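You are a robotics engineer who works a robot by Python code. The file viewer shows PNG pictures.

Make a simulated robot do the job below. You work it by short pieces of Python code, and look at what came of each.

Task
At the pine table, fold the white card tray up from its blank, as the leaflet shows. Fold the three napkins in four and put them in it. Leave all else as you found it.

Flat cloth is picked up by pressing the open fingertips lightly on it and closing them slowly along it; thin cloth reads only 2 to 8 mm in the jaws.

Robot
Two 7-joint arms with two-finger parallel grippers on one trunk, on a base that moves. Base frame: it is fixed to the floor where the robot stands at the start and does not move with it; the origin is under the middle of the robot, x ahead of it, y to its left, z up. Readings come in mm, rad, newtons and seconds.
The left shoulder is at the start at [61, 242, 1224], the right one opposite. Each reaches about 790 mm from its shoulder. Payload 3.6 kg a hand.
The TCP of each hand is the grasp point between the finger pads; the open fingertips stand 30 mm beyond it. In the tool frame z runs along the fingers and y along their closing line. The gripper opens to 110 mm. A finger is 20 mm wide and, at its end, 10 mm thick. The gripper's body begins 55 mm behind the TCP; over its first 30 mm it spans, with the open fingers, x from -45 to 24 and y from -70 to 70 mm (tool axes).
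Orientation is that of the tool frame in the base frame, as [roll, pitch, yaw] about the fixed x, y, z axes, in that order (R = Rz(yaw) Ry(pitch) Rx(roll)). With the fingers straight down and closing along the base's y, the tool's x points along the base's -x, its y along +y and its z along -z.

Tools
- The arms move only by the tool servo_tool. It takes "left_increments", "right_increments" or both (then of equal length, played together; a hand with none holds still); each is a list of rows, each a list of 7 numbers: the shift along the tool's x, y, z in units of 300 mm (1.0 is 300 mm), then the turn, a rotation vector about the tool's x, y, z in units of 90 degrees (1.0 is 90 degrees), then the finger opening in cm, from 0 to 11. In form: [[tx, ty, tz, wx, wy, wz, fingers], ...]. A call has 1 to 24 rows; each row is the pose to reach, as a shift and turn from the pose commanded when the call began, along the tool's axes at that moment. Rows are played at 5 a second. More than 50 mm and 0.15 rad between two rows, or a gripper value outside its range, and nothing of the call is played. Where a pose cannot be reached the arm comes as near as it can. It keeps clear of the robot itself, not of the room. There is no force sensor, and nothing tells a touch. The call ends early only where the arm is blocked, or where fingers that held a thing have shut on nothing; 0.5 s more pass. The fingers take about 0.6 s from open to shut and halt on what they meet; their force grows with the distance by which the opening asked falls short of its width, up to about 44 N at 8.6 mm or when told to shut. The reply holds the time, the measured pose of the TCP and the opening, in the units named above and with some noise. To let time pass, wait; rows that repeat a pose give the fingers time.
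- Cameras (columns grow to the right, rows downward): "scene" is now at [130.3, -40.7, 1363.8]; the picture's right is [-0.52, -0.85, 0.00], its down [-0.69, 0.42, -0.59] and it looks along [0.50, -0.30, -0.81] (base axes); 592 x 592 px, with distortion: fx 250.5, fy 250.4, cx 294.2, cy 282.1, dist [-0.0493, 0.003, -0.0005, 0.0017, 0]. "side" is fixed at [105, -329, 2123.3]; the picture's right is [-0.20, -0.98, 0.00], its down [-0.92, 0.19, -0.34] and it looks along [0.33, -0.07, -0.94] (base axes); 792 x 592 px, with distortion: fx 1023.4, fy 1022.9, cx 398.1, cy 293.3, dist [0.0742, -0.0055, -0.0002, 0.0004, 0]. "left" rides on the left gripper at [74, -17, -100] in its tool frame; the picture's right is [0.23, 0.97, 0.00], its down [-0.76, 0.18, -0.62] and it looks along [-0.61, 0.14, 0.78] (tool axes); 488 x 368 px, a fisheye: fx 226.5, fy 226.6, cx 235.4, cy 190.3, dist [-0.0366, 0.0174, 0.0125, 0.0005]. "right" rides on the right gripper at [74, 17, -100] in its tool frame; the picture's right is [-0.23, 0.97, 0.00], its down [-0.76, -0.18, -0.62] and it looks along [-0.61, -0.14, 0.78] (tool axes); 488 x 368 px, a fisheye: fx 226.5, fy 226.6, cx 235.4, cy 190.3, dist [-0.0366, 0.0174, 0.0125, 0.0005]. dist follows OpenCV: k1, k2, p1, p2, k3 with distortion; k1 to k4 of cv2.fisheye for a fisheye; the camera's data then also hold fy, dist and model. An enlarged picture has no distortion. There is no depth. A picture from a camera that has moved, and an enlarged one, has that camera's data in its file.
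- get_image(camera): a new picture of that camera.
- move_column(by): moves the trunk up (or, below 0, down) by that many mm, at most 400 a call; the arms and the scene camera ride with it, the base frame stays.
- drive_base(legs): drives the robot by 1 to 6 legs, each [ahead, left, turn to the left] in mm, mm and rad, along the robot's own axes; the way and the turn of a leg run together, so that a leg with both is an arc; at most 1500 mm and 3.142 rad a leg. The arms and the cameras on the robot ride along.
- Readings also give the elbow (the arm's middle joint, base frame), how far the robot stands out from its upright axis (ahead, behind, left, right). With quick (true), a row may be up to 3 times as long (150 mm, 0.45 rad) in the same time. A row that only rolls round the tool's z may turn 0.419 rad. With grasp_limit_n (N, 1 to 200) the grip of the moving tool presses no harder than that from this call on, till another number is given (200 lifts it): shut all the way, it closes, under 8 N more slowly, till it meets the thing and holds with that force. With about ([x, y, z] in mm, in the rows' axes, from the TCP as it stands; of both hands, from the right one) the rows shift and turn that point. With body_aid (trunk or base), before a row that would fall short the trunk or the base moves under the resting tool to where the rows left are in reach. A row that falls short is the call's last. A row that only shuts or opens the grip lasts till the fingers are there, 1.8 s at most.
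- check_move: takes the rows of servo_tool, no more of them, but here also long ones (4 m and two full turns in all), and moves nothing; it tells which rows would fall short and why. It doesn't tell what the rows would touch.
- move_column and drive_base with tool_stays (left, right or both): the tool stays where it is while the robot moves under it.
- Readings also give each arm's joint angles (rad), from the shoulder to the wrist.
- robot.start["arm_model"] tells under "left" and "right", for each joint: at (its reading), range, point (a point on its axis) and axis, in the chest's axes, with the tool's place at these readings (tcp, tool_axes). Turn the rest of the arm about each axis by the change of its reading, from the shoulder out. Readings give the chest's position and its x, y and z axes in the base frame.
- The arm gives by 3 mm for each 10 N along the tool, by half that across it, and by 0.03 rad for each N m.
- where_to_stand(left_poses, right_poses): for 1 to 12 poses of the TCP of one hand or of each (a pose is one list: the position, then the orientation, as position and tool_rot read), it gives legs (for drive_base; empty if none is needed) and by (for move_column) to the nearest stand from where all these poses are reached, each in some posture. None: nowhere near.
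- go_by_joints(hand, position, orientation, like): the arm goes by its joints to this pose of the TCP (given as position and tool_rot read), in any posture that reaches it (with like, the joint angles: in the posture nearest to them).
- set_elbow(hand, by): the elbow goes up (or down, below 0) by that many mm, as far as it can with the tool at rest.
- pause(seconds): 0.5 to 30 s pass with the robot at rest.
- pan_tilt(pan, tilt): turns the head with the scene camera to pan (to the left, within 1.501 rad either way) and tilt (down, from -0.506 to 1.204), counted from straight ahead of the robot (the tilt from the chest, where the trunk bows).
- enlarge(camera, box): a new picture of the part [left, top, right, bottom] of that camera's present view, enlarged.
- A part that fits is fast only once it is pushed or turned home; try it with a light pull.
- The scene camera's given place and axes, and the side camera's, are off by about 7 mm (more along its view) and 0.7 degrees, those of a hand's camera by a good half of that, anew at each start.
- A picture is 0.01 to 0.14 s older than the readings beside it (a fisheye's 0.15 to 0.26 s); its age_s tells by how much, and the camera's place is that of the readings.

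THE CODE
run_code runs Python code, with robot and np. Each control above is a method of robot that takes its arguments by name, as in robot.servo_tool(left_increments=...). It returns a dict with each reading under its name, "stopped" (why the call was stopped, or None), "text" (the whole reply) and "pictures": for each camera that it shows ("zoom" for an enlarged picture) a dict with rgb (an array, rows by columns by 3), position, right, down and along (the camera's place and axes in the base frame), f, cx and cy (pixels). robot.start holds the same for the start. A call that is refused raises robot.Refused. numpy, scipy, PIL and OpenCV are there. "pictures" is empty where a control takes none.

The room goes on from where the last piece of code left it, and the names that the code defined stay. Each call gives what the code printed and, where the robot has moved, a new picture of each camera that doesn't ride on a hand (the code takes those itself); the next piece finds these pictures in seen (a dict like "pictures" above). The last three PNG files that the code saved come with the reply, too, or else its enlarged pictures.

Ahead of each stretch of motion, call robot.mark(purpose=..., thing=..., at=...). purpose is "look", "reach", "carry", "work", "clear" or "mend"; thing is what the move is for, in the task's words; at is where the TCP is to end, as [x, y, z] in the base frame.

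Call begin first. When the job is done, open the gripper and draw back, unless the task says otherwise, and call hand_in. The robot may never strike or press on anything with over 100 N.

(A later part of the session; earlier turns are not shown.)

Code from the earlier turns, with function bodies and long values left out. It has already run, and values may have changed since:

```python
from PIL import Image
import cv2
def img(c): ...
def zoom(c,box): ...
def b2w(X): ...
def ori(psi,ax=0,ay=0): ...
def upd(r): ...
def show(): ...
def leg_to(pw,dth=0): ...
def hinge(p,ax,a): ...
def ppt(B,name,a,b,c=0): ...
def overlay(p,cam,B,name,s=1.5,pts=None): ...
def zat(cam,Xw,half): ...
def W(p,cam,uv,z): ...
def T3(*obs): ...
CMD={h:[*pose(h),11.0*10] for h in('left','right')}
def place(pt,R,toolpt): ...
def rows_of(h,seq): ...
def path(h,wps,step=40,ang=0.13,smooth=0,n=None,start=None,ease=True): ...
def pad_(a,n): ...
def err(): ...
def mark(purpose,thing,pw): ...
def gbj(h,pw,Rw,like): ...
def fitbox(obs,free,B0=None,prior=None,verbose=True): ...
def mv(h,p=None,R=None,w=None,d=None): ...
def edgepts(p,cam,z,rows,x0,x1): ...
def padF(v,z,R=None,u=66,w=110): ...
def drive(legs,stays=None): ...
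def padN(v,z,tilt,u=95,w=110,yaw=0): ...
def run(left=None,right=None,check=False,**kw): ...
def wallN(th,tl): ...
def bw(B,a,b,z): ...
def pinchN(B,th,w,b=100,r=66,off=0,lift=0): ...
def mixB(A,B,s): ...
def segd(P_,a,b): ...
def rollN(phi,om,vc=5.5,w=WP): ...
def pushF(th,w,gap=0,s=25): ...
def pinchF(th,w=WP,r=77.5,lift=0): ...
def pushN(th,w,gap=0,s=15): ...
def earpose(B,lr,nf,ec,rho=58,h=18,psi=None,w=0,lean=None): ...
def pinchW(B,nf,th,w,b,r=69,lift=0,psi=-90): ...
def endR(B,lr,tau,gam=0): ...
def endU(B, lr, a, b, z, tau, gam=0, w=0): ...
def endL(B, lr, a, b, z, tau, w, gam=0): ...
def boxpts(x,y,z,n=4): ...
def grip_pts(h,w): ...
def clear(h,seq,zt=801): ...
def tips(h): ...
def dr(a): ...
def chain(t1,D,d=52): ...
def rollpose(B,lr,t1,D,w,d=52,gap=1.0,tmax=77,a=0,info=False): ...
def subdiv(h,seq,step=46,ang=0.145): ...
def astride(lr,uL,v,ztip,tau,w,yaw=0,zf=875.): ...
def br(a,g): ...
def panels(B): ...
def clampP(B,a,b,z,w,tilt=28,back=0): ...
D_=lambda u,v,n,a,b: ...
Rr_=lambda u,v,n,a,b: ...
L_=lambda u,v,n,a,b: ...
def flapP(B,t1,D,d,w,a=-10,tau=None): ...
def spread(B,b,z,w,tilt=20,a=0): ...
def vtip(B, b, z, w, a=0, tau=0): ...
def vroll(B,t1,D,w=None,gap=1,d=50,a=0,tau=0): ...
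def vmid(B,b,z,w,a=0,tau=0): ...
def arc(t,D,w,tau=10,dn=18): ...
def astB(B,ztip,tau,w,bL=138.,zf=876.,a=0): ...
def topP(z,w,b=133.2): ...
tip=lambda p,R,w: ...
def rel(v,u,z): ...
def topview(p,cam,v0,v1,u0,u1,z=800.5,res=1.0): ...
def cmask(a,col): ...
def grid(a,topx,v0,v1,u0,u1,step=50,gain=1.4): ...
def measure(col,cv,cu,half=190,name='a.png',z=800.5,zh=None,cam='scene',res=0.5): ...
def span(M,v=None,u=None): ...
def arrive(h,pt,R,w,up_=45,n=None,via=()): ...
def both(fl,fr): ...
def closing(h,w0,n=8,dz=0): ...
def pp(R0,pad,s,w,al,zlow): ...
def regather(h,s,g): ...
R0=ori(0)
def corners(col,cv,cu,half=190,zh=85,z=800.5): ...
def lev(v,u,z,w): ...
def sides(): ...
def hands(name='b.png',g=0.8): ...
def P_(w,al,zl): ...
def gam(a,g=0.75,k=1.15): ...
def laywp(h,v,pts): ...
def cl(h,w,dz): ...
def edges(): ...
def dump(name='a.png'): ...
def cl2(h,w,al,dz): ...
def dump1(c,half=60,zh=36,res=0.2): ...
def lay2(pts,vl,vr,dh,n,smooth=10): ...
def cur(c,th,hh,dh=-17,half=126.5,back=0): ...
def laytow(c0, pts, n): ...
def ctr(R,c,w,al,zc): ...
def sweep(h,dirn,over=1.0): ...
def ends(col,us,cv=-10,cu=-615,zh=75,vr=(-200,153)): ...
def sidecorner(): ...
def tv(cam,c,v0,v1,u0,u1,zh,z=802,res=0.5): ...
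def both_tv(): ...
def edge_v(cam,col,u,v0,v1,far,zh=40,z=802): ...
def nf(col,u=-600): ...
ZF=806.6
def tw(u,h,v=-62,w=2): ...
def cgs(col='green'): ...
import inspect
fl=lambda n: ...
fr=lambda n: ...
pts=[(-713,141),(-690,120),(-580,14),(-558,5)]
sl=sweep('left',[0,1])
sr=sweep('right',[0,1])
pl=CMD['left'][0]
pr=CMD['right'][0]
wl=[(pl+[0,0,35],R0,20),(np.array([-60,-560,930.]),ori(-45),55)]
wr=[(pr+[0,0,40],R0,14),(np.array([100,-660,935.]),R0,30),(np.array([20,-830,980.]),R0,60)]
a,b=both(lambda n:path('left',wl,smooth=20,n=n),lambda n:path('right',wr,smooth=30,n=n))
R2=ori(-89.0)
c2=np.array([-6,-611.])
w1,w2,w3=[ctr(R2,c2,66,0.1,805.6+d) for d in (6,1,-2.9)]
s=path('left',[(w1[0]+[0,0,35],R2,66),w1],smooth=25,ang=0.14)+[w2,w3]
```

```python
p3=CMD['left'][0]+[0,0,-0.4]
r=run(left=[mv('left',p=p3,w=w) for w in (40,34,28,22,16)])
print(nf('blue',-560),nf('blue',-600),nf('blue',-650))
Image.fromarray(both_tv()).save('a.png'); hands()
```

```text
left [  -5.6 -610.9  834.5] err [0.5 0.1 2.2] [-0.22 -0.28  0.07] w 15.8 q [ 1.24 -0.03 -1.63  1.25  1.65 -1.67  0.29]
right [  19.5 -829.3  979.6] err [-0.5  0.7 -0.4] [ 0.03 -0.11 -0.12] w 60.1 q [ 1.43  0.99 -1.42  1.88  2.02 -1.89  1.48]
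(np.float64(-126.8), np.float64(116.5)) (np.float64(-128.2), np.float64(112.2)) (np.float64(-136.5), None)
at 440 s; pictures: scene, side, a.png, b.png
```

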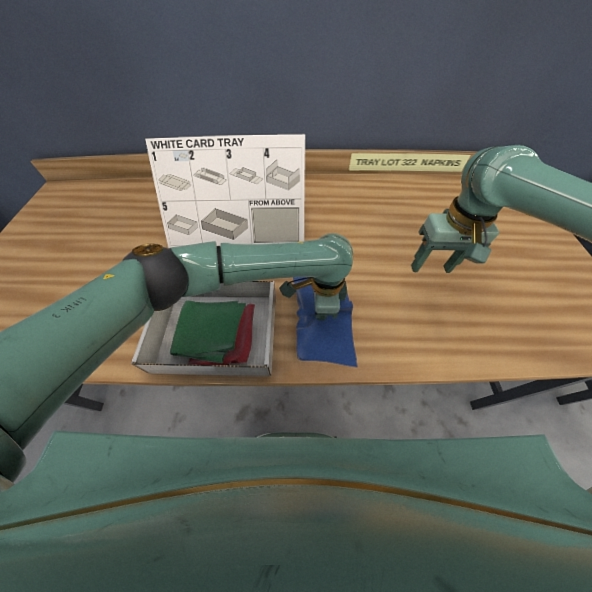

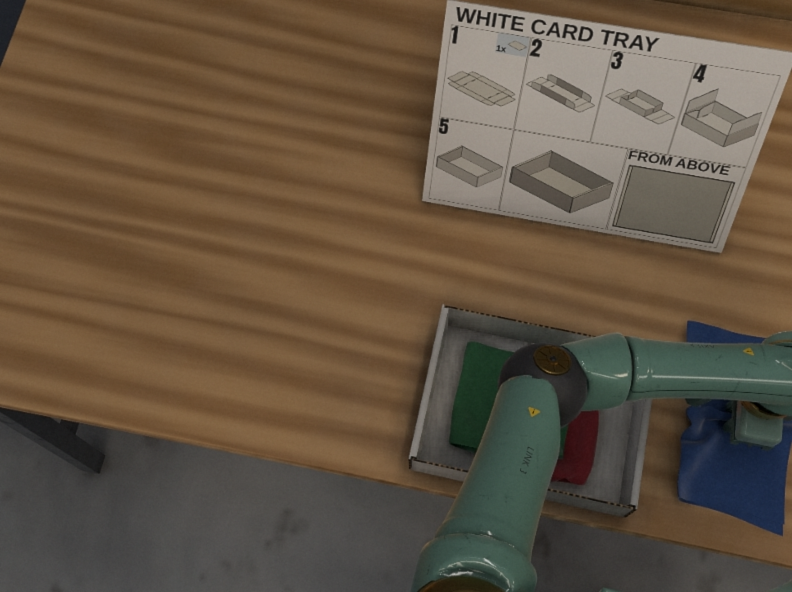

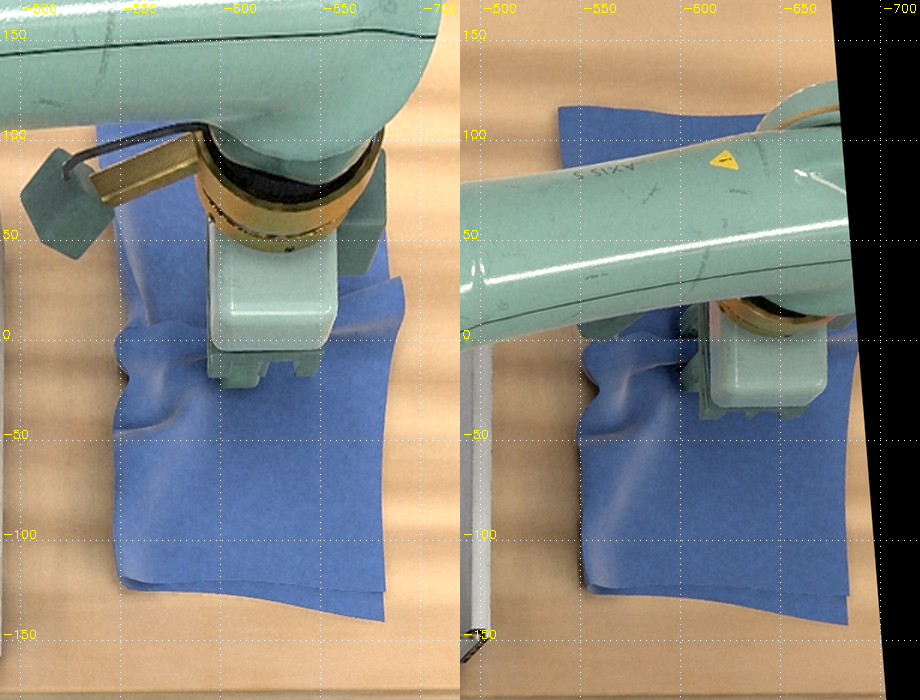

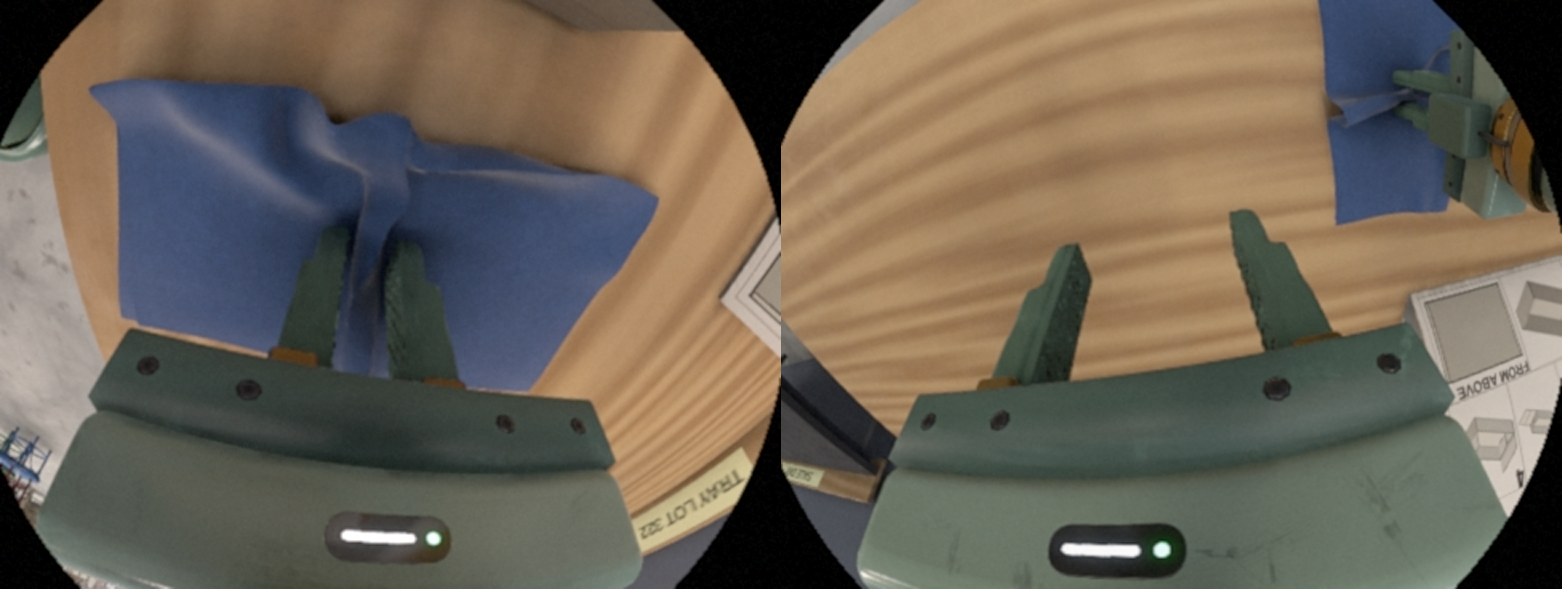

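```python
def zraw(cam,box,s=6):
    p=img(cam)['rgb']; l,t,r_,b_=box
    return gam(cv2.resize(p[t:b_,l:r_],None,fx=s,fy=s,interpolation=cv2.INTER_CUBIC))
z=zoom('right',[325,25,425,125]); Image.fromarray(gam(z['rgb'])).save('a.png')
z=zoom('left',[160,45,300,185]); Image.fromarray(gam(z['rgb'])).save('c.png')
z=zat('scene',[-10,-610,815],40); Image.fromarray(gam(z['rgb'])).save('b.png')
```

```text
at 440 s; pictures: a.png, c.png, b.png
```

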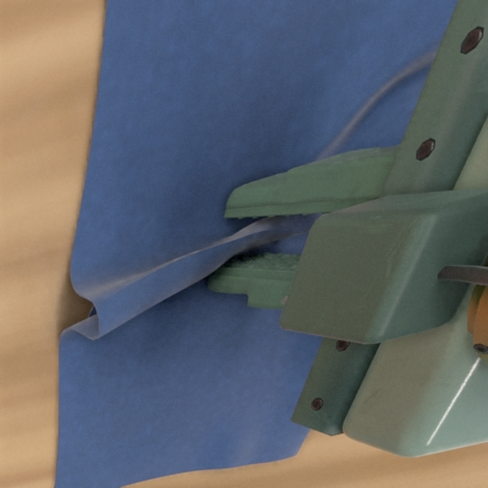

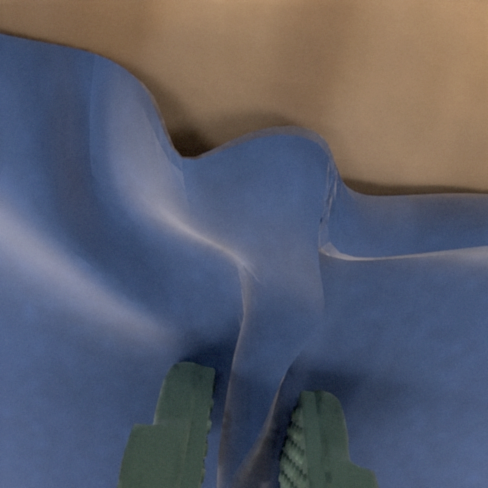

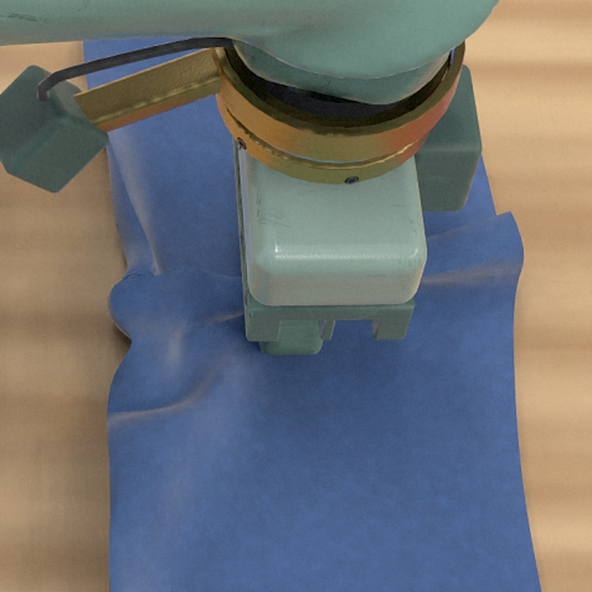

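```python
r=run(left=[mv('left',w=w) for w in (9,2,2)],grasp_limit_n=20)
print(nf('blue',-560),nf('blue',-600),nf('blue',-650))
Image.fromarray(both_tv()).save('a.png'); hands()
```

```text
left [  -5.3 -610.8  834.6] err [0.7 0.2 2.3] [-0.11 -0.39  0.12] w 2.6 q [ 1.24 -0.03 -1.63  1.25  1.65 -1.67  0.3 ]
right [  19.5 -829.3  979.6] err [-0.5  0.7 -0.4] [ 0.03 -0.11 -0.12] w 60.1 q [ 1.43  0.99 -1.42  1.88  2.02 -1.89  1.48]
(np.float64(-119.5), np.float64(108.0)) (np.float64(-130.2), np.float64(105.0)) (np.float64(-140.0), None)
at 441 s; pictures: scene, side, a.png, b.png
```

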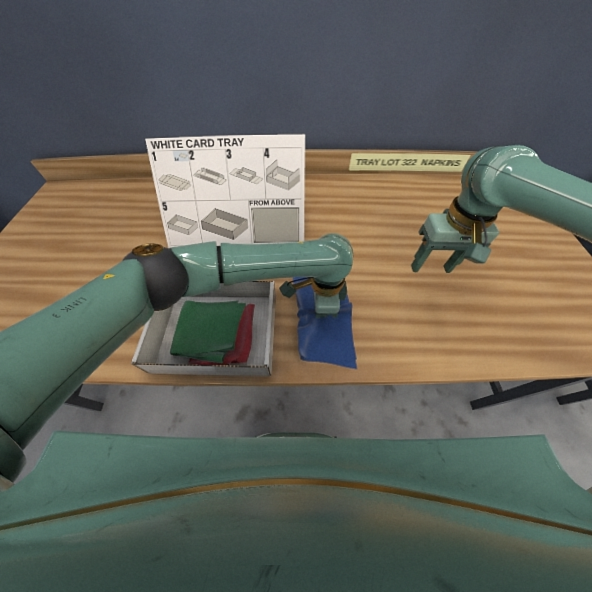

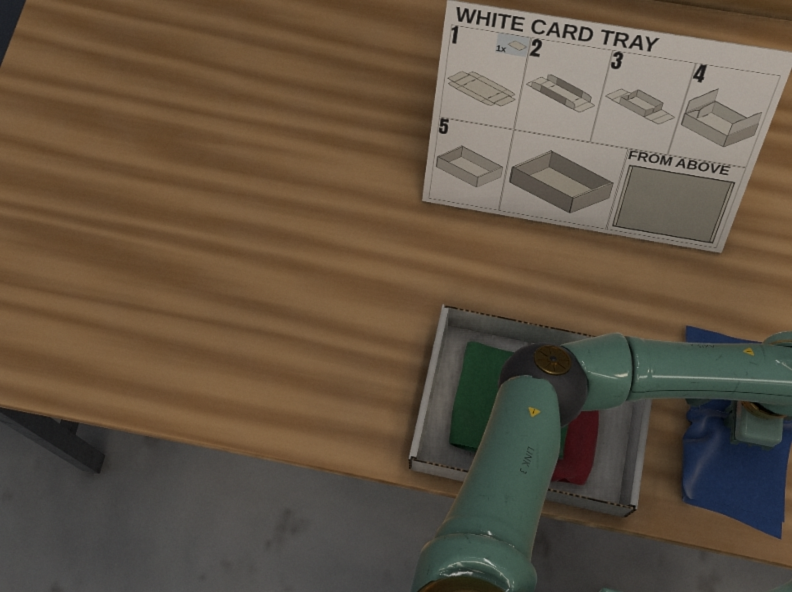

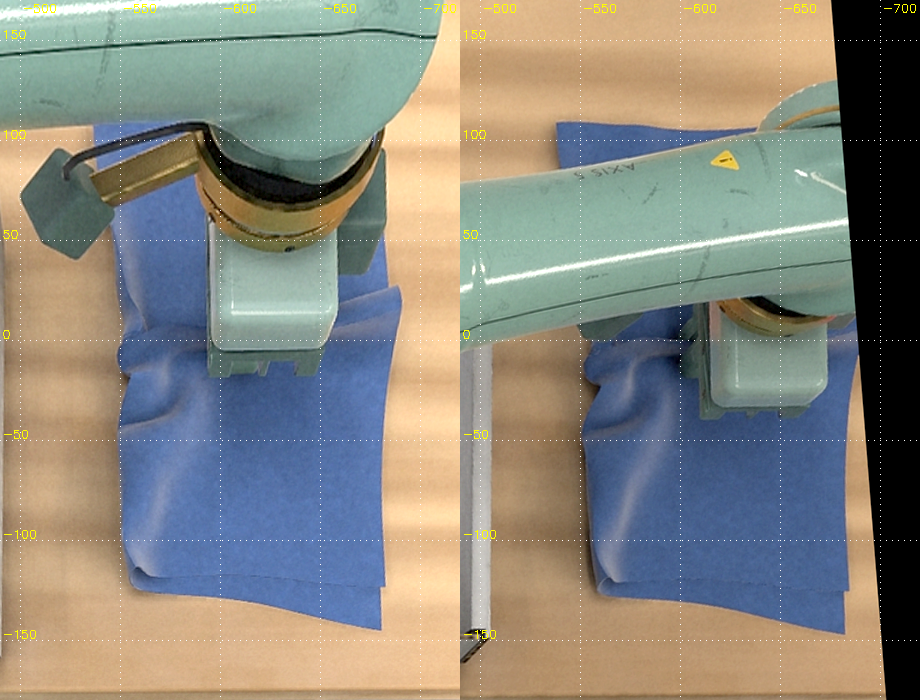

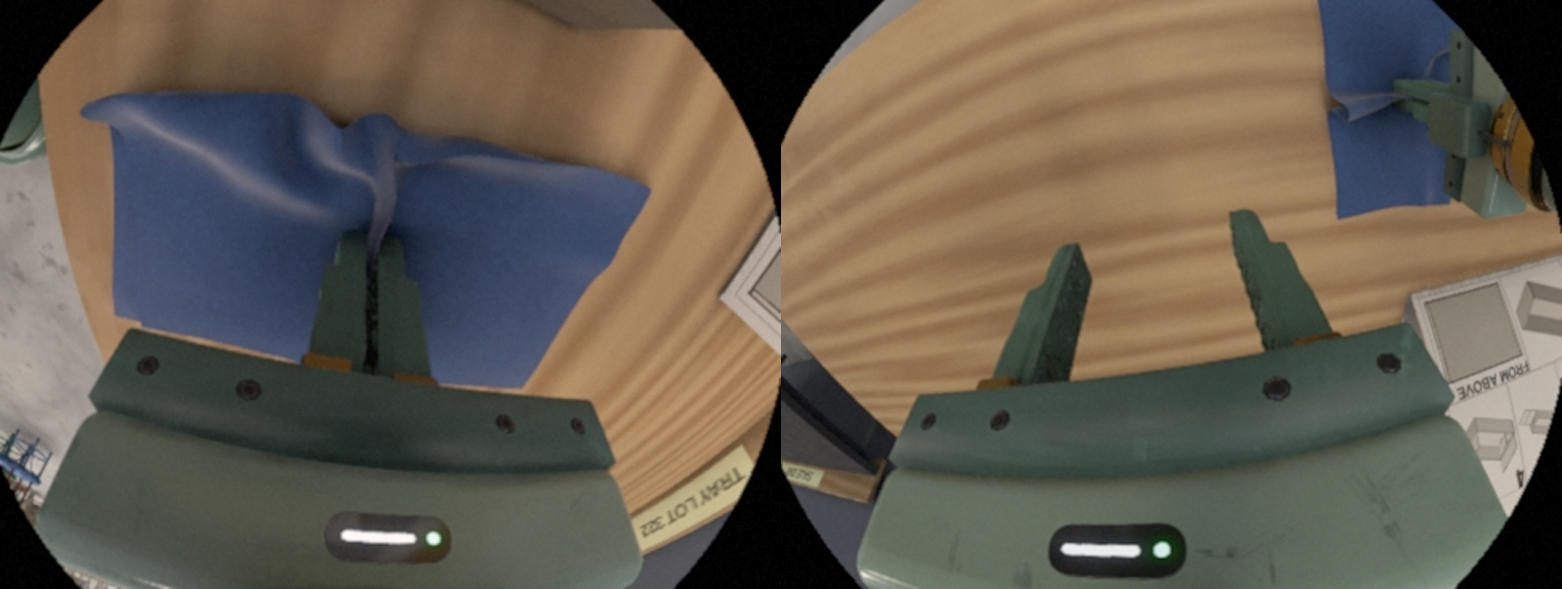

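```python
pl=CMD['left'][0]
a=path('left',[(pl+[0,0,160],R2,2)],n=8)
mark('work','blue napkin',a[-1][0])
r=run(left=a)
z=zat('scene',[-10,-613,880],55); Image.fromarray(gam(z['rgb'])).save('c.png')
pl_=img('left'); pr_=img('right')
zl=zoom('left',[180,20,320,160]); zr=zoom('right',[300,10,460,170])
Image.fromarray(np.hstack([gam(zl['rgb']),gam(zr['rgb'])])).save('a.png'); hands()
```

```text
left [  -6.3 -610.5  992.9] err [-0.3  0.5  0.6] [-0.12  0.09  0.12] w 2.6 q [ 1.56  0.02 -1.55  1.48  2.06 -1.92  0.53]
right [  20.5 -829.5  979.7] err [ 0.5  0.5 -0.3] [ 0.03 -0.   -0.12] w 60.1 q [ 1.44  0.99 -1.42  1.87  2.02 -1.89  1.48]
at 445 s; pictures: scene, side, c.png, a.png, b.png
```

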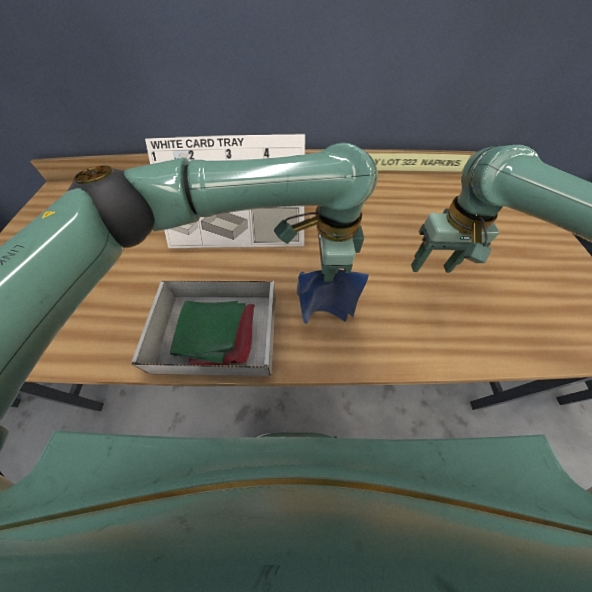

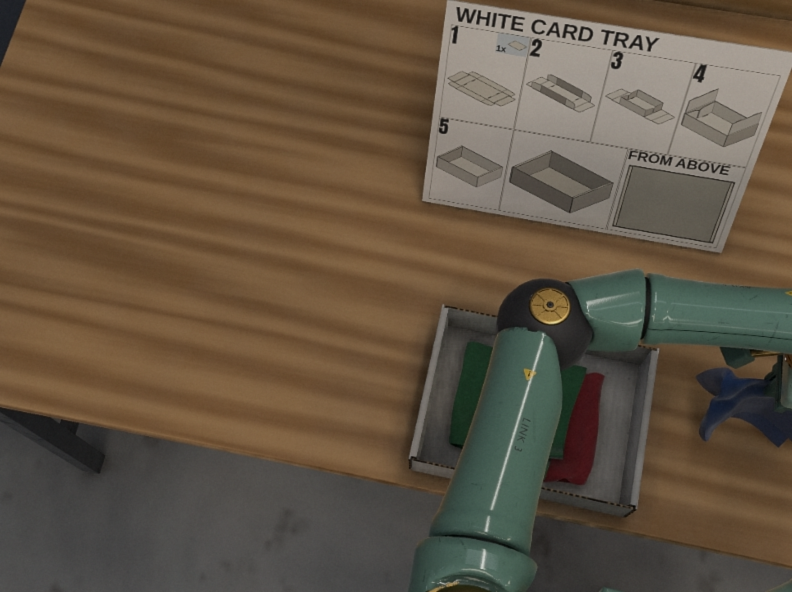

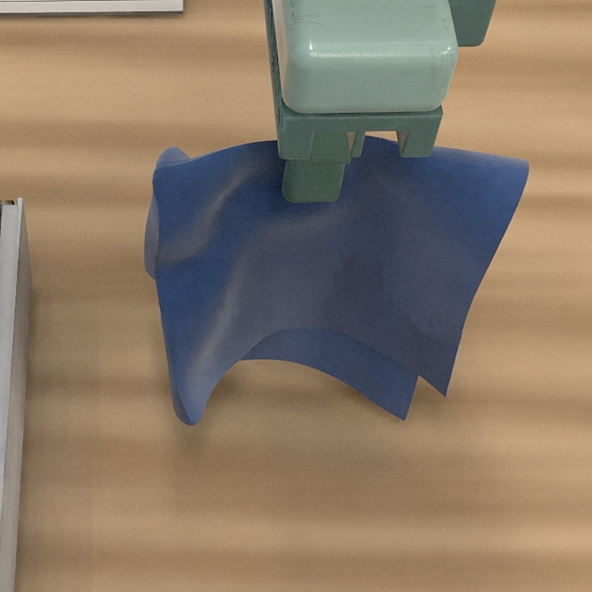

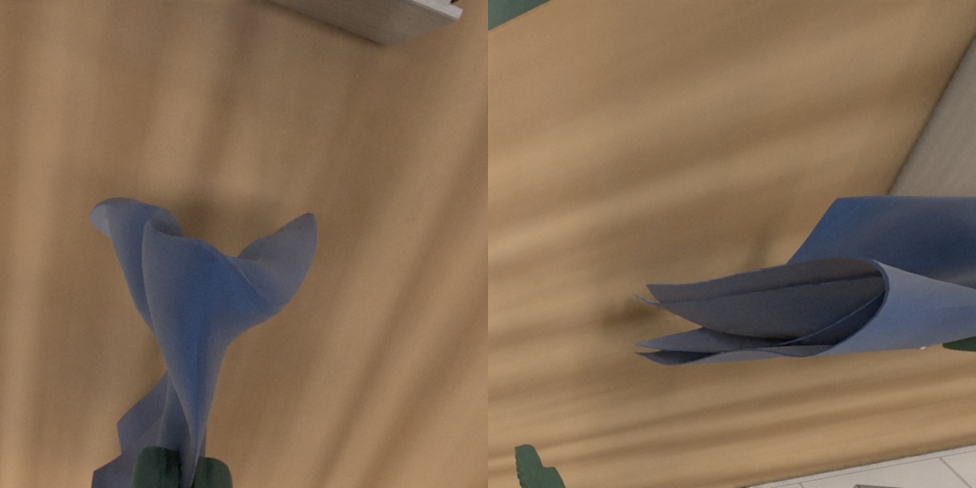

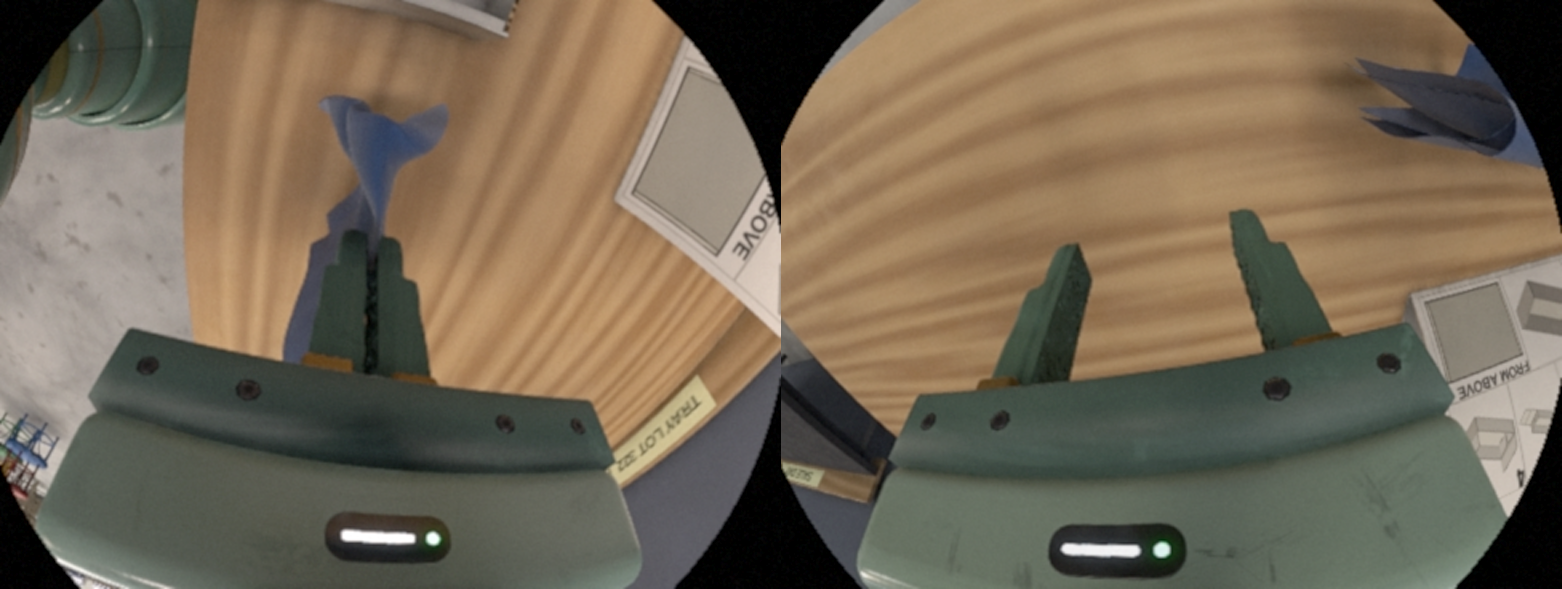

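```python
zs=zat('side',[-10,-590,880],70); Image.fromarray(gam(zs['rgb'])).save('a.png')
ps=img('side')
print('near BL',T3((z,'scene',(190,425)),(zl,'left',(93,212))))
print('far BL',T3((ps,'side',(697,378)),(zl,'left',(313,214))))
print('near upper BR',T3((z,'scene',(446,397)),(zr,'right',(647-488,285))))
print('near lower BR',T3((z,'scene',(405,420)),(zr,'right',(634-488,296))))
print('ridge R',T3((z,'scene',(527,162)),(zr,'right',(887-488,280))))
```

```text
near BL (array([ -52.2, -568.6,  844.3]), [1.9, 1.9])
far BL (array([  29.9, -551.8,  834. ]), [2.1, 2.1])
near upper BR (array([ -37.9, -679.8,  838.5]), [1.2, 1.2])
near lower BR (array([ -31.3, -668.6,  801.9]), [1.2, 1.2])
ridge R (array([ -23.8, -685.2,  980.5]), [7.8, 7.8])
at 445 s; pictures: a.png
```

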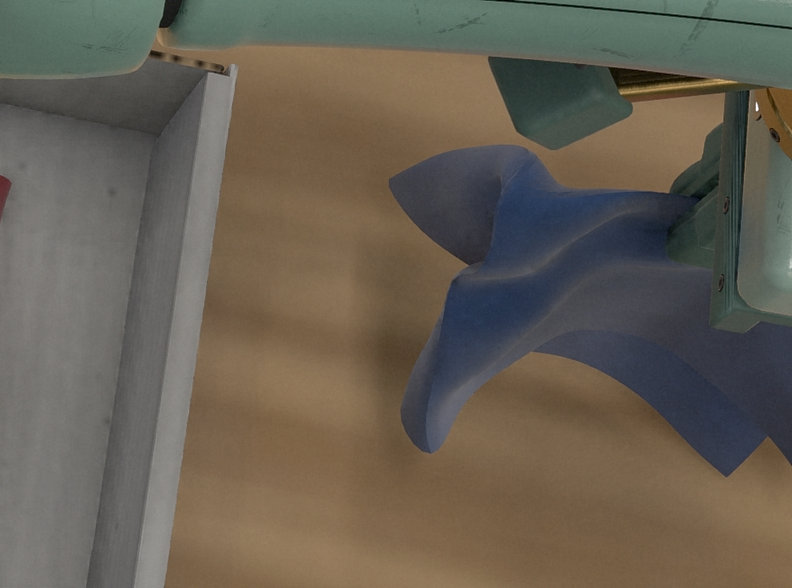

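```python
print('near lower BR',T3((z,'scene',(405,420)),(zs,'side',(728,477))), T3((z,'scene',(405,420)),(zs,'side',(728,477)),(zr,'right',(634-488,296))))
zr2=zoom('right',[350,20,488,130]); 
A=zr2['rgb'].astype(float); A=np.clip((A/255)**0.6*255*1.15,0,255).astype(np.uint8)
Image.fromarray(cv2.resize(A,None,fx=2,fy=2,interpolation=cv2.INTER_CUBIC)).save('a.png')
print(b2w(np.array(zr2['position'])))
```

```text
near lower BR (array([ -36., -666.,  815.]), [0.8, 0.8]) (array([ -31.9, -669.4,  803.3]), [1.8, 1.1, 0.8])
[ -52.526 -812.018 1080.8  ]
at 445 s; pictures: a.png
```

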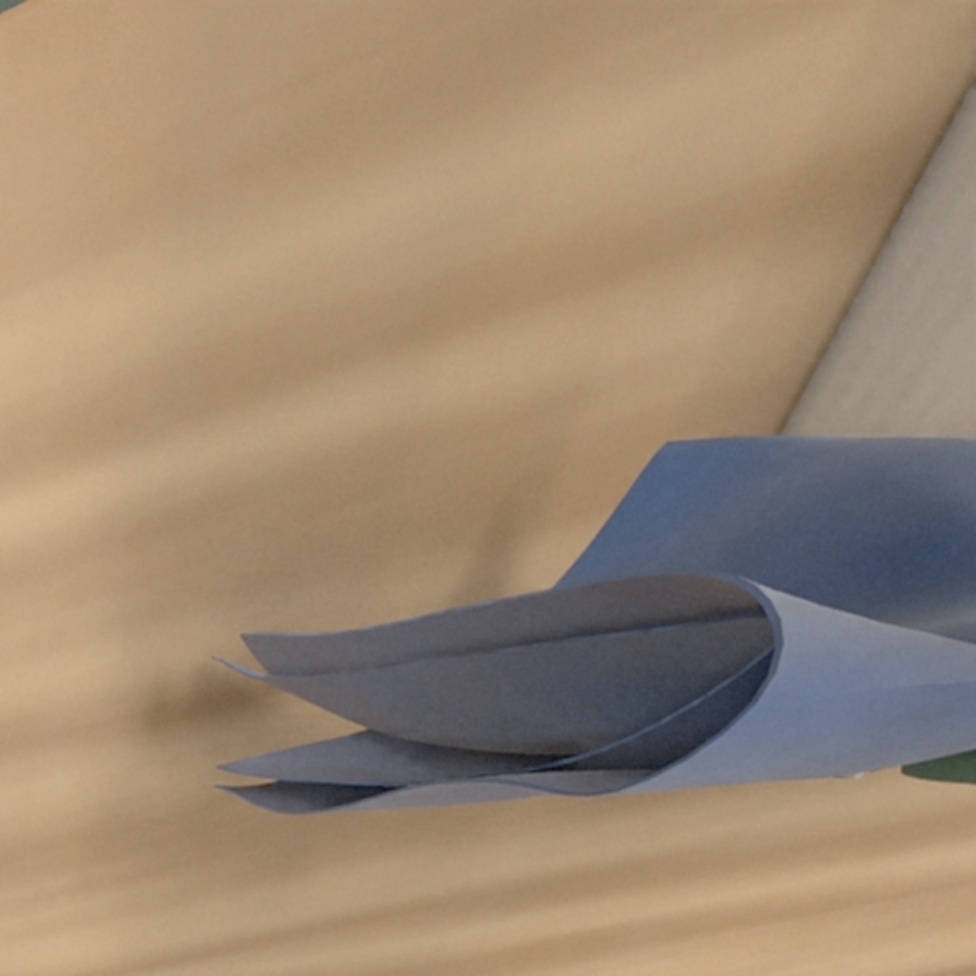

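```python
R180=ori(-180); RT=ori(-180,15)
tb=lambda u,h,ax=0,v=-60,w=2: tip([v,u,ZF+h],ori(-180,ax),w)
wl=[(np.array([-10,-603,1062.]),ori(-100),2),(np.array([-45,-470,1072.]),ori(-148),2),(np.array([-60,-360,1058.]),ori(-178,6),2),tb(-300,166,15)]
a=path('left',wl,smooth=30,ang=0.14); print(len(a))
mark('carry','blue napkin',a[-1][0])
r=run(left=a)
z=zat('scene',[-60,-300,870],75); Image.fromarray(gam(z['rgb'])).save('a.png')
zs=zat('side',[-60,-320,850],120); Image.fromarray(gam(zs['rgb'])).save('c.png'); hands()
```

```text
16
left [ -60.7 -307.  1001. ] err [-0.7  0.8 -0.6] [-0.01 -0.06  0.08] w 2.6 q [ 1.4   0.87 -1.39  2.21  2.28 -2.45 -0.88]
right [  20.5 -829.4  979.8] err [ 0.5  0.6 -0.2] [ 0.03 -0.   -0.12] w 60.1 q [ 1.43  0.99 -1.42  1.87  2.02 -1.89  1.48]
at 451 s; pictures: scene, side, a.png, c.png, b.png
```

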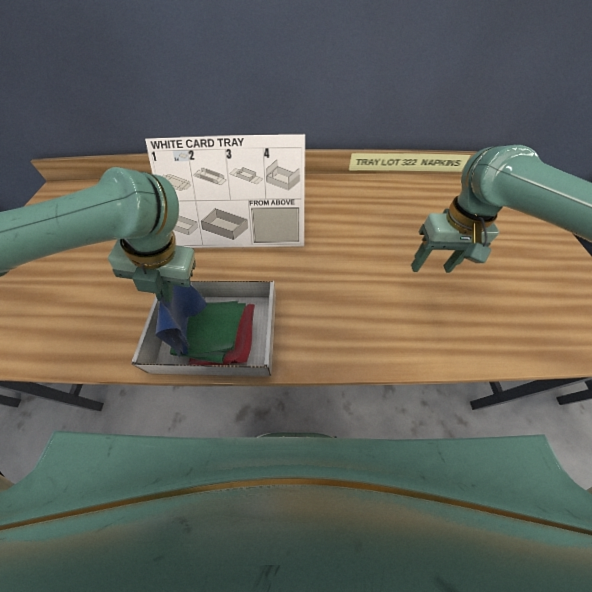

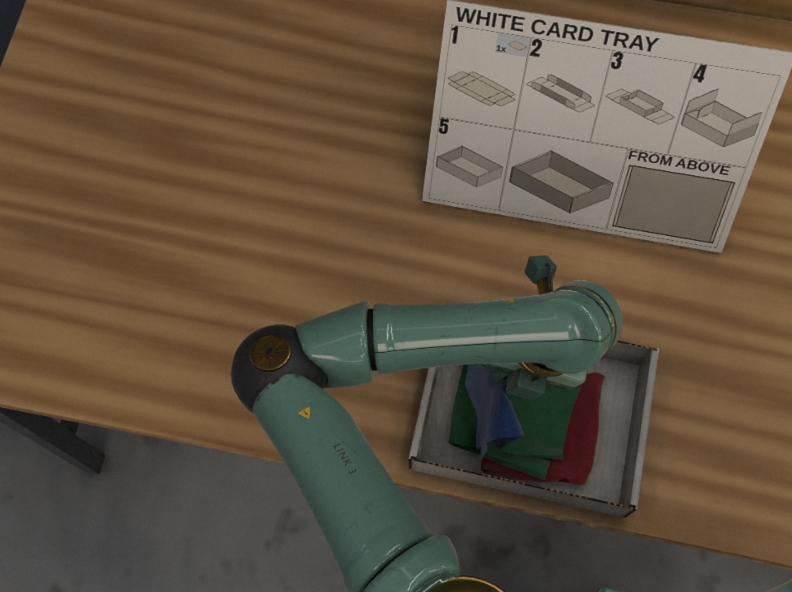

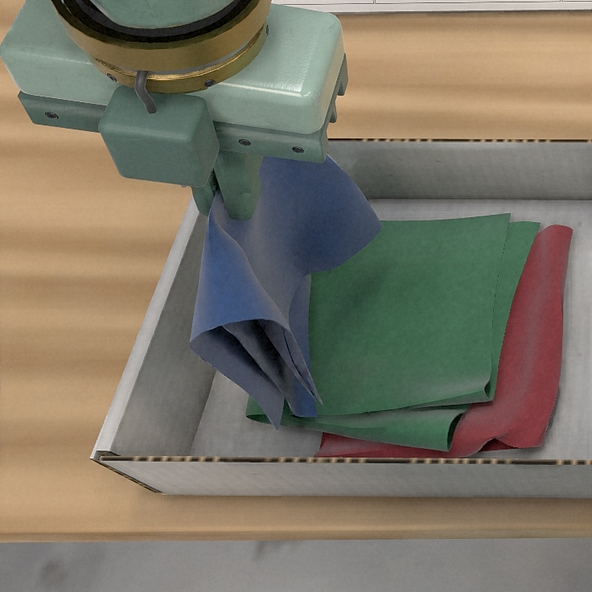

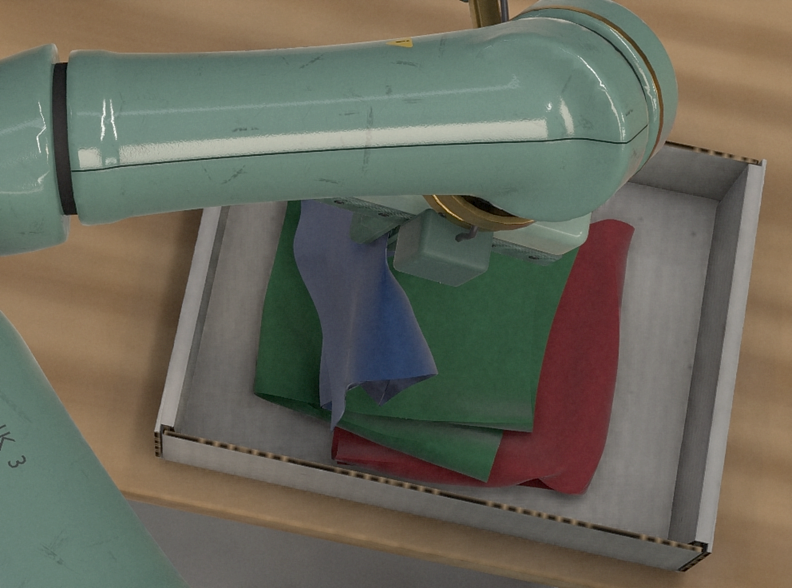

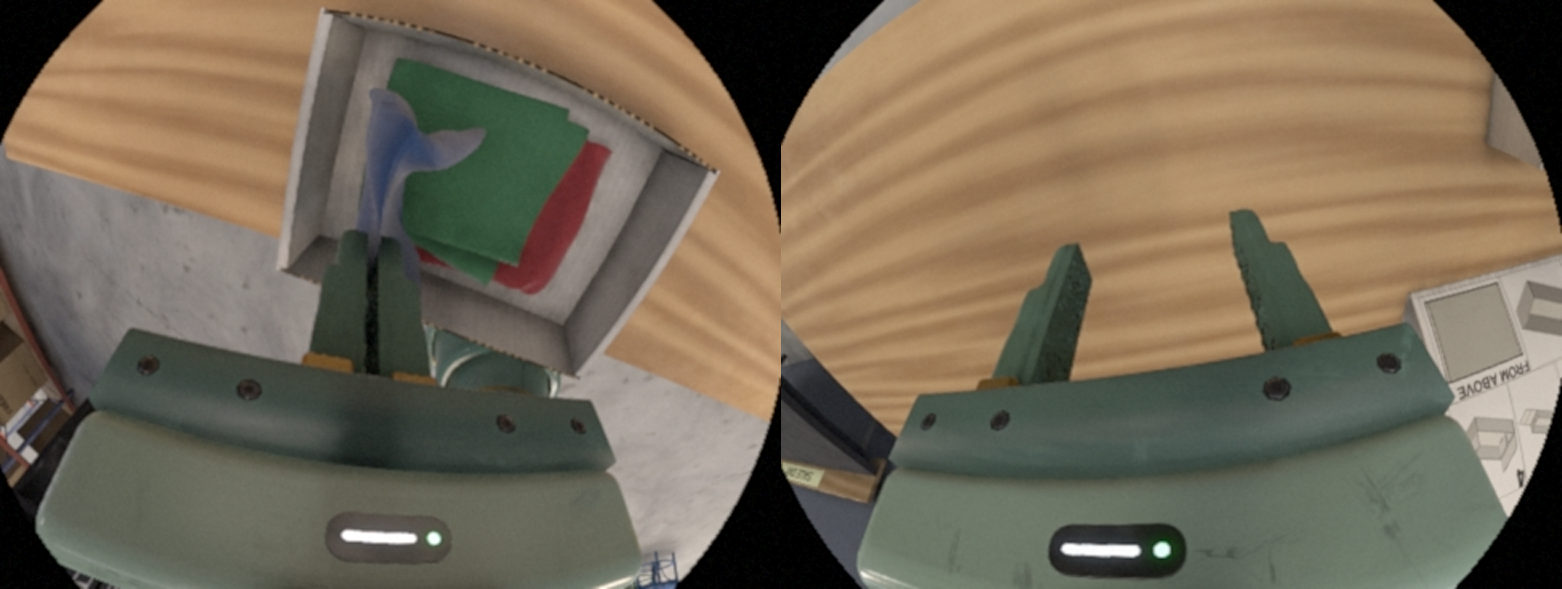

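```python
pl_=img('left')
print('far BL',T3((z,'scene',(381,222)),(pl_,'left',(486/1.6,131/1.6))))
print('near upper BR',T3((z,'scene',(278,430)),(zs,'side',(331,431))))
print('far upper BR',T3((z,'scene',(323,405)),(zs,'side',(385,404))))
z2=zat('scene',[-110,-290,870],35); Image.fromarray(gam(z2['rgb'],0.6) if 'g' in inspect.signature(gam).parameters else gam(z2['rgb'])).save('a.png')
zl=zoom('left',[200,30,330,160]); Image.fromarray(gam(zl['rgb'])).save('b.png')
```

```text
far BL (array([  -8.3, -332.2,  862.6]), [2.2, 2.2])
near upper BR (array([-138.2, -299.2,  858. ]), [0.4, 0.4])
far upper BR (array([-122.7, -322.6,  861.8]), [2.4, 2.4])
at 451 s; pictures: a.png, b.png
```

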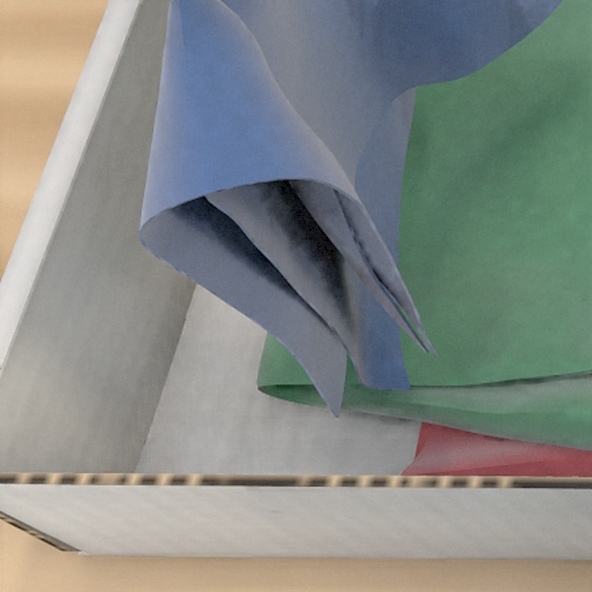

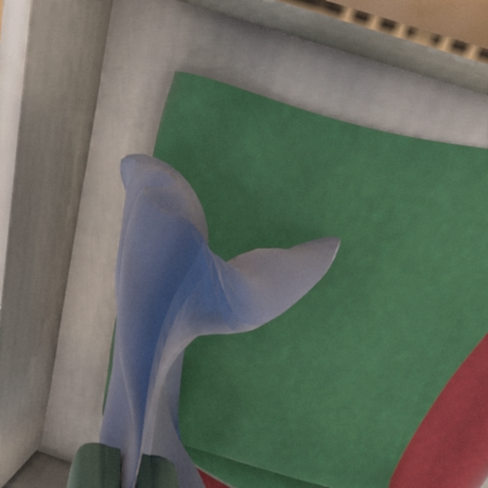

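```python
a=path('left',[tb(-292,180,8),tb(-272,178,0)],step=15,smooth=8)
r=run(left=a)
z=zat('scene',[-60,-280,880],60); Image.fromarray(gam(z['rgb'])).save('a.png')
zs=zat('side',[-60,-300,860],90); Image.fromarray(gam(zs['rgb'])).save('c.png'); 
zl=zoom('left',[180,30,330,180]); Image.fromarray(gam(zl['rgb'])).save('b.png')
```

```text
left [ -59.5 -270.8 1014.2] err [ 0.5  1.2 -0.4] [0.02 0.   0.08] w 2.6 q [ 1.17  1.09 -1.04  2.22  2.2  -2.19 -1.31]
right [  20.4 -829.4  979.7] err [ 0.4  0.6 -0.3] [ 0.03 -0.   -0.12] w 60.1 q [ 1.43  0.99 -1.42  1.87  2.02 -1.89  1.48]
at 453 s; pictures: scene, side, a.png, c.png, b.png
```

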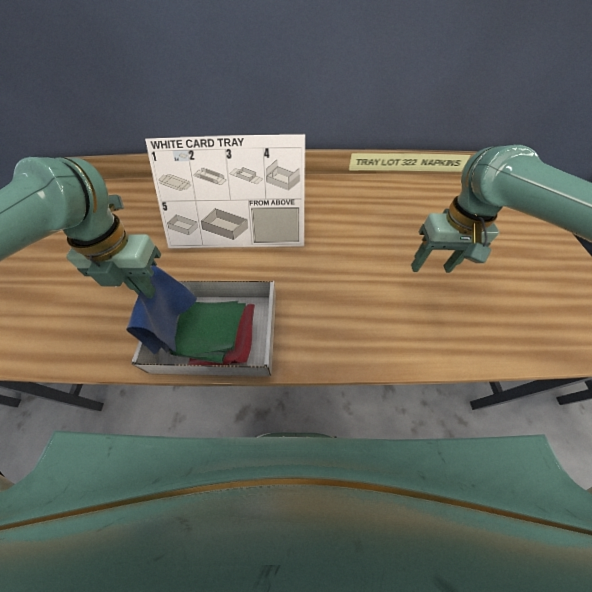

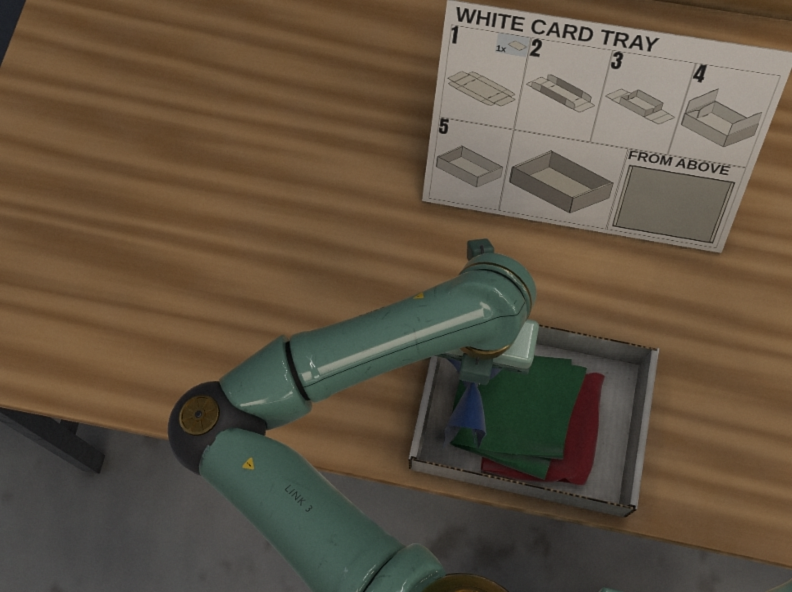

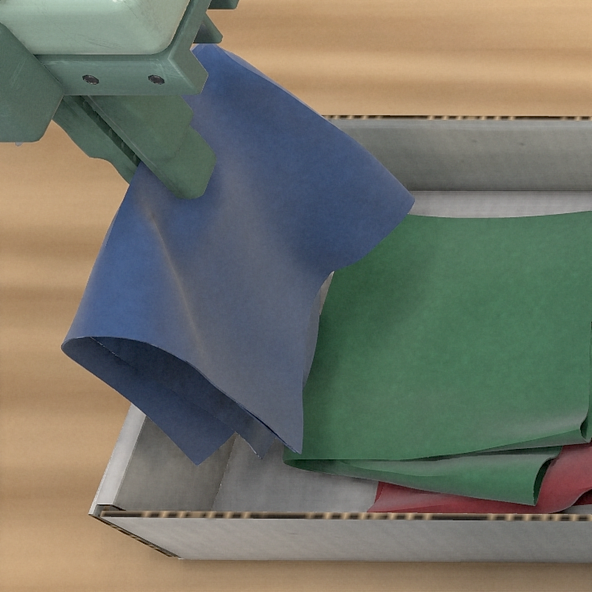

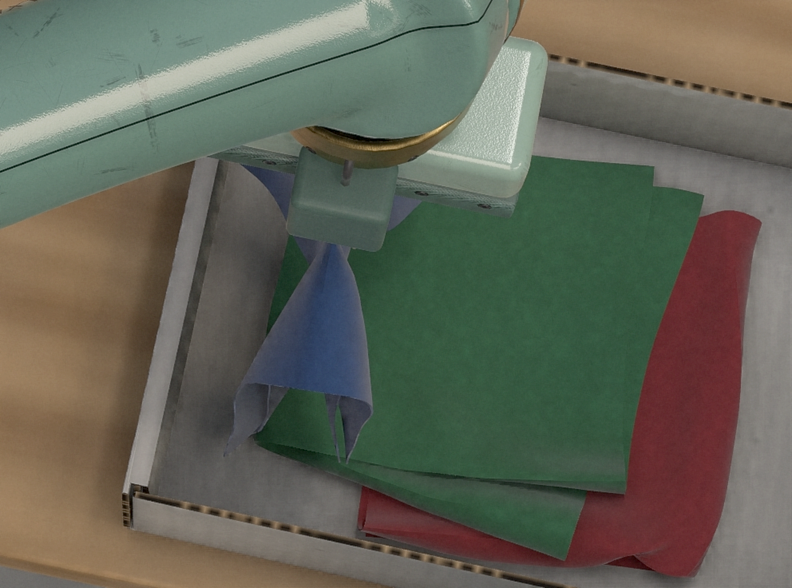

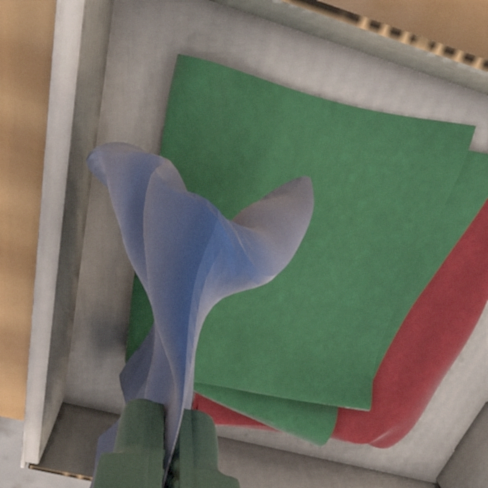

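```python
print('far BL',T3((z,'scene',(414,201)),(zl,'left',(308,177))))
print('far BR',T3((z,'scene',(301,452)),(zs,'side',(343,463))))
print('near upper BR',T3((z,'scene',(198,464)),(zs,'side',(224,459))))
print('near lower BR',T3((z,'scene',(261,459)),(zl,'left',(120,377))))
print('green top', T3((z,'scene',(283,461)),(zs,'side',(252,440))))
```

```text
far BL (array([  -1. , -312.2,  867.5]), [0.9, 0.9])
far BR (array([-130.3, -291.6,  868.9]), [0.7, 0.7])
near upper BR (array([-136.5, -247.6,  867.6]), [2.0, 2.0])
near lower BR (array([-118.3, -254.9,  828.7]), [1.4, 1.4])
green top (array([-116.1, -256.1,  813.4]), [1.4, 1.4])
at 453 s; pictures: none, as the robot has not moved
```

```python
a=path('left',[tb(-275,136),tb(-288,120),tb(-358,111)],step=20,smooth=10)
mark('carry','blue napkin',tb(-432,20)[0])
r=run(left=a)
z=zat('scene',[-60,-330,850],60); Image.fromarray(gam(z['rgb'])).save('a.png')
zs=zat('side',[-60,-330,850],100); Image.fromarray(gam(zs['rgb'])).save('c.png'); 
zl=zoom('left',[160,20,330,190]); Image.fromarray(gam(zl['rgb'])).save('b.png')
```

```text
left [ -60.2 -358.3  947.5] err [-0.2 -0.3 -0.1] [0.02 0.   0.08] w 2.6 q [ 1.08  0.81 -1.17  2.17  1.96 -2.17 -1.13]
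right [  20.5 -829.4  979.8] err [ 0.5  0.6 -0.2] [ 0.03 -0.11 -0.12] w 60.1 q [ 1.44  0.99 -1.42  1.87  2.02 -1.89  1.48]
at 455 s; pictures: scene, side, a.png, c.png, b.png
```

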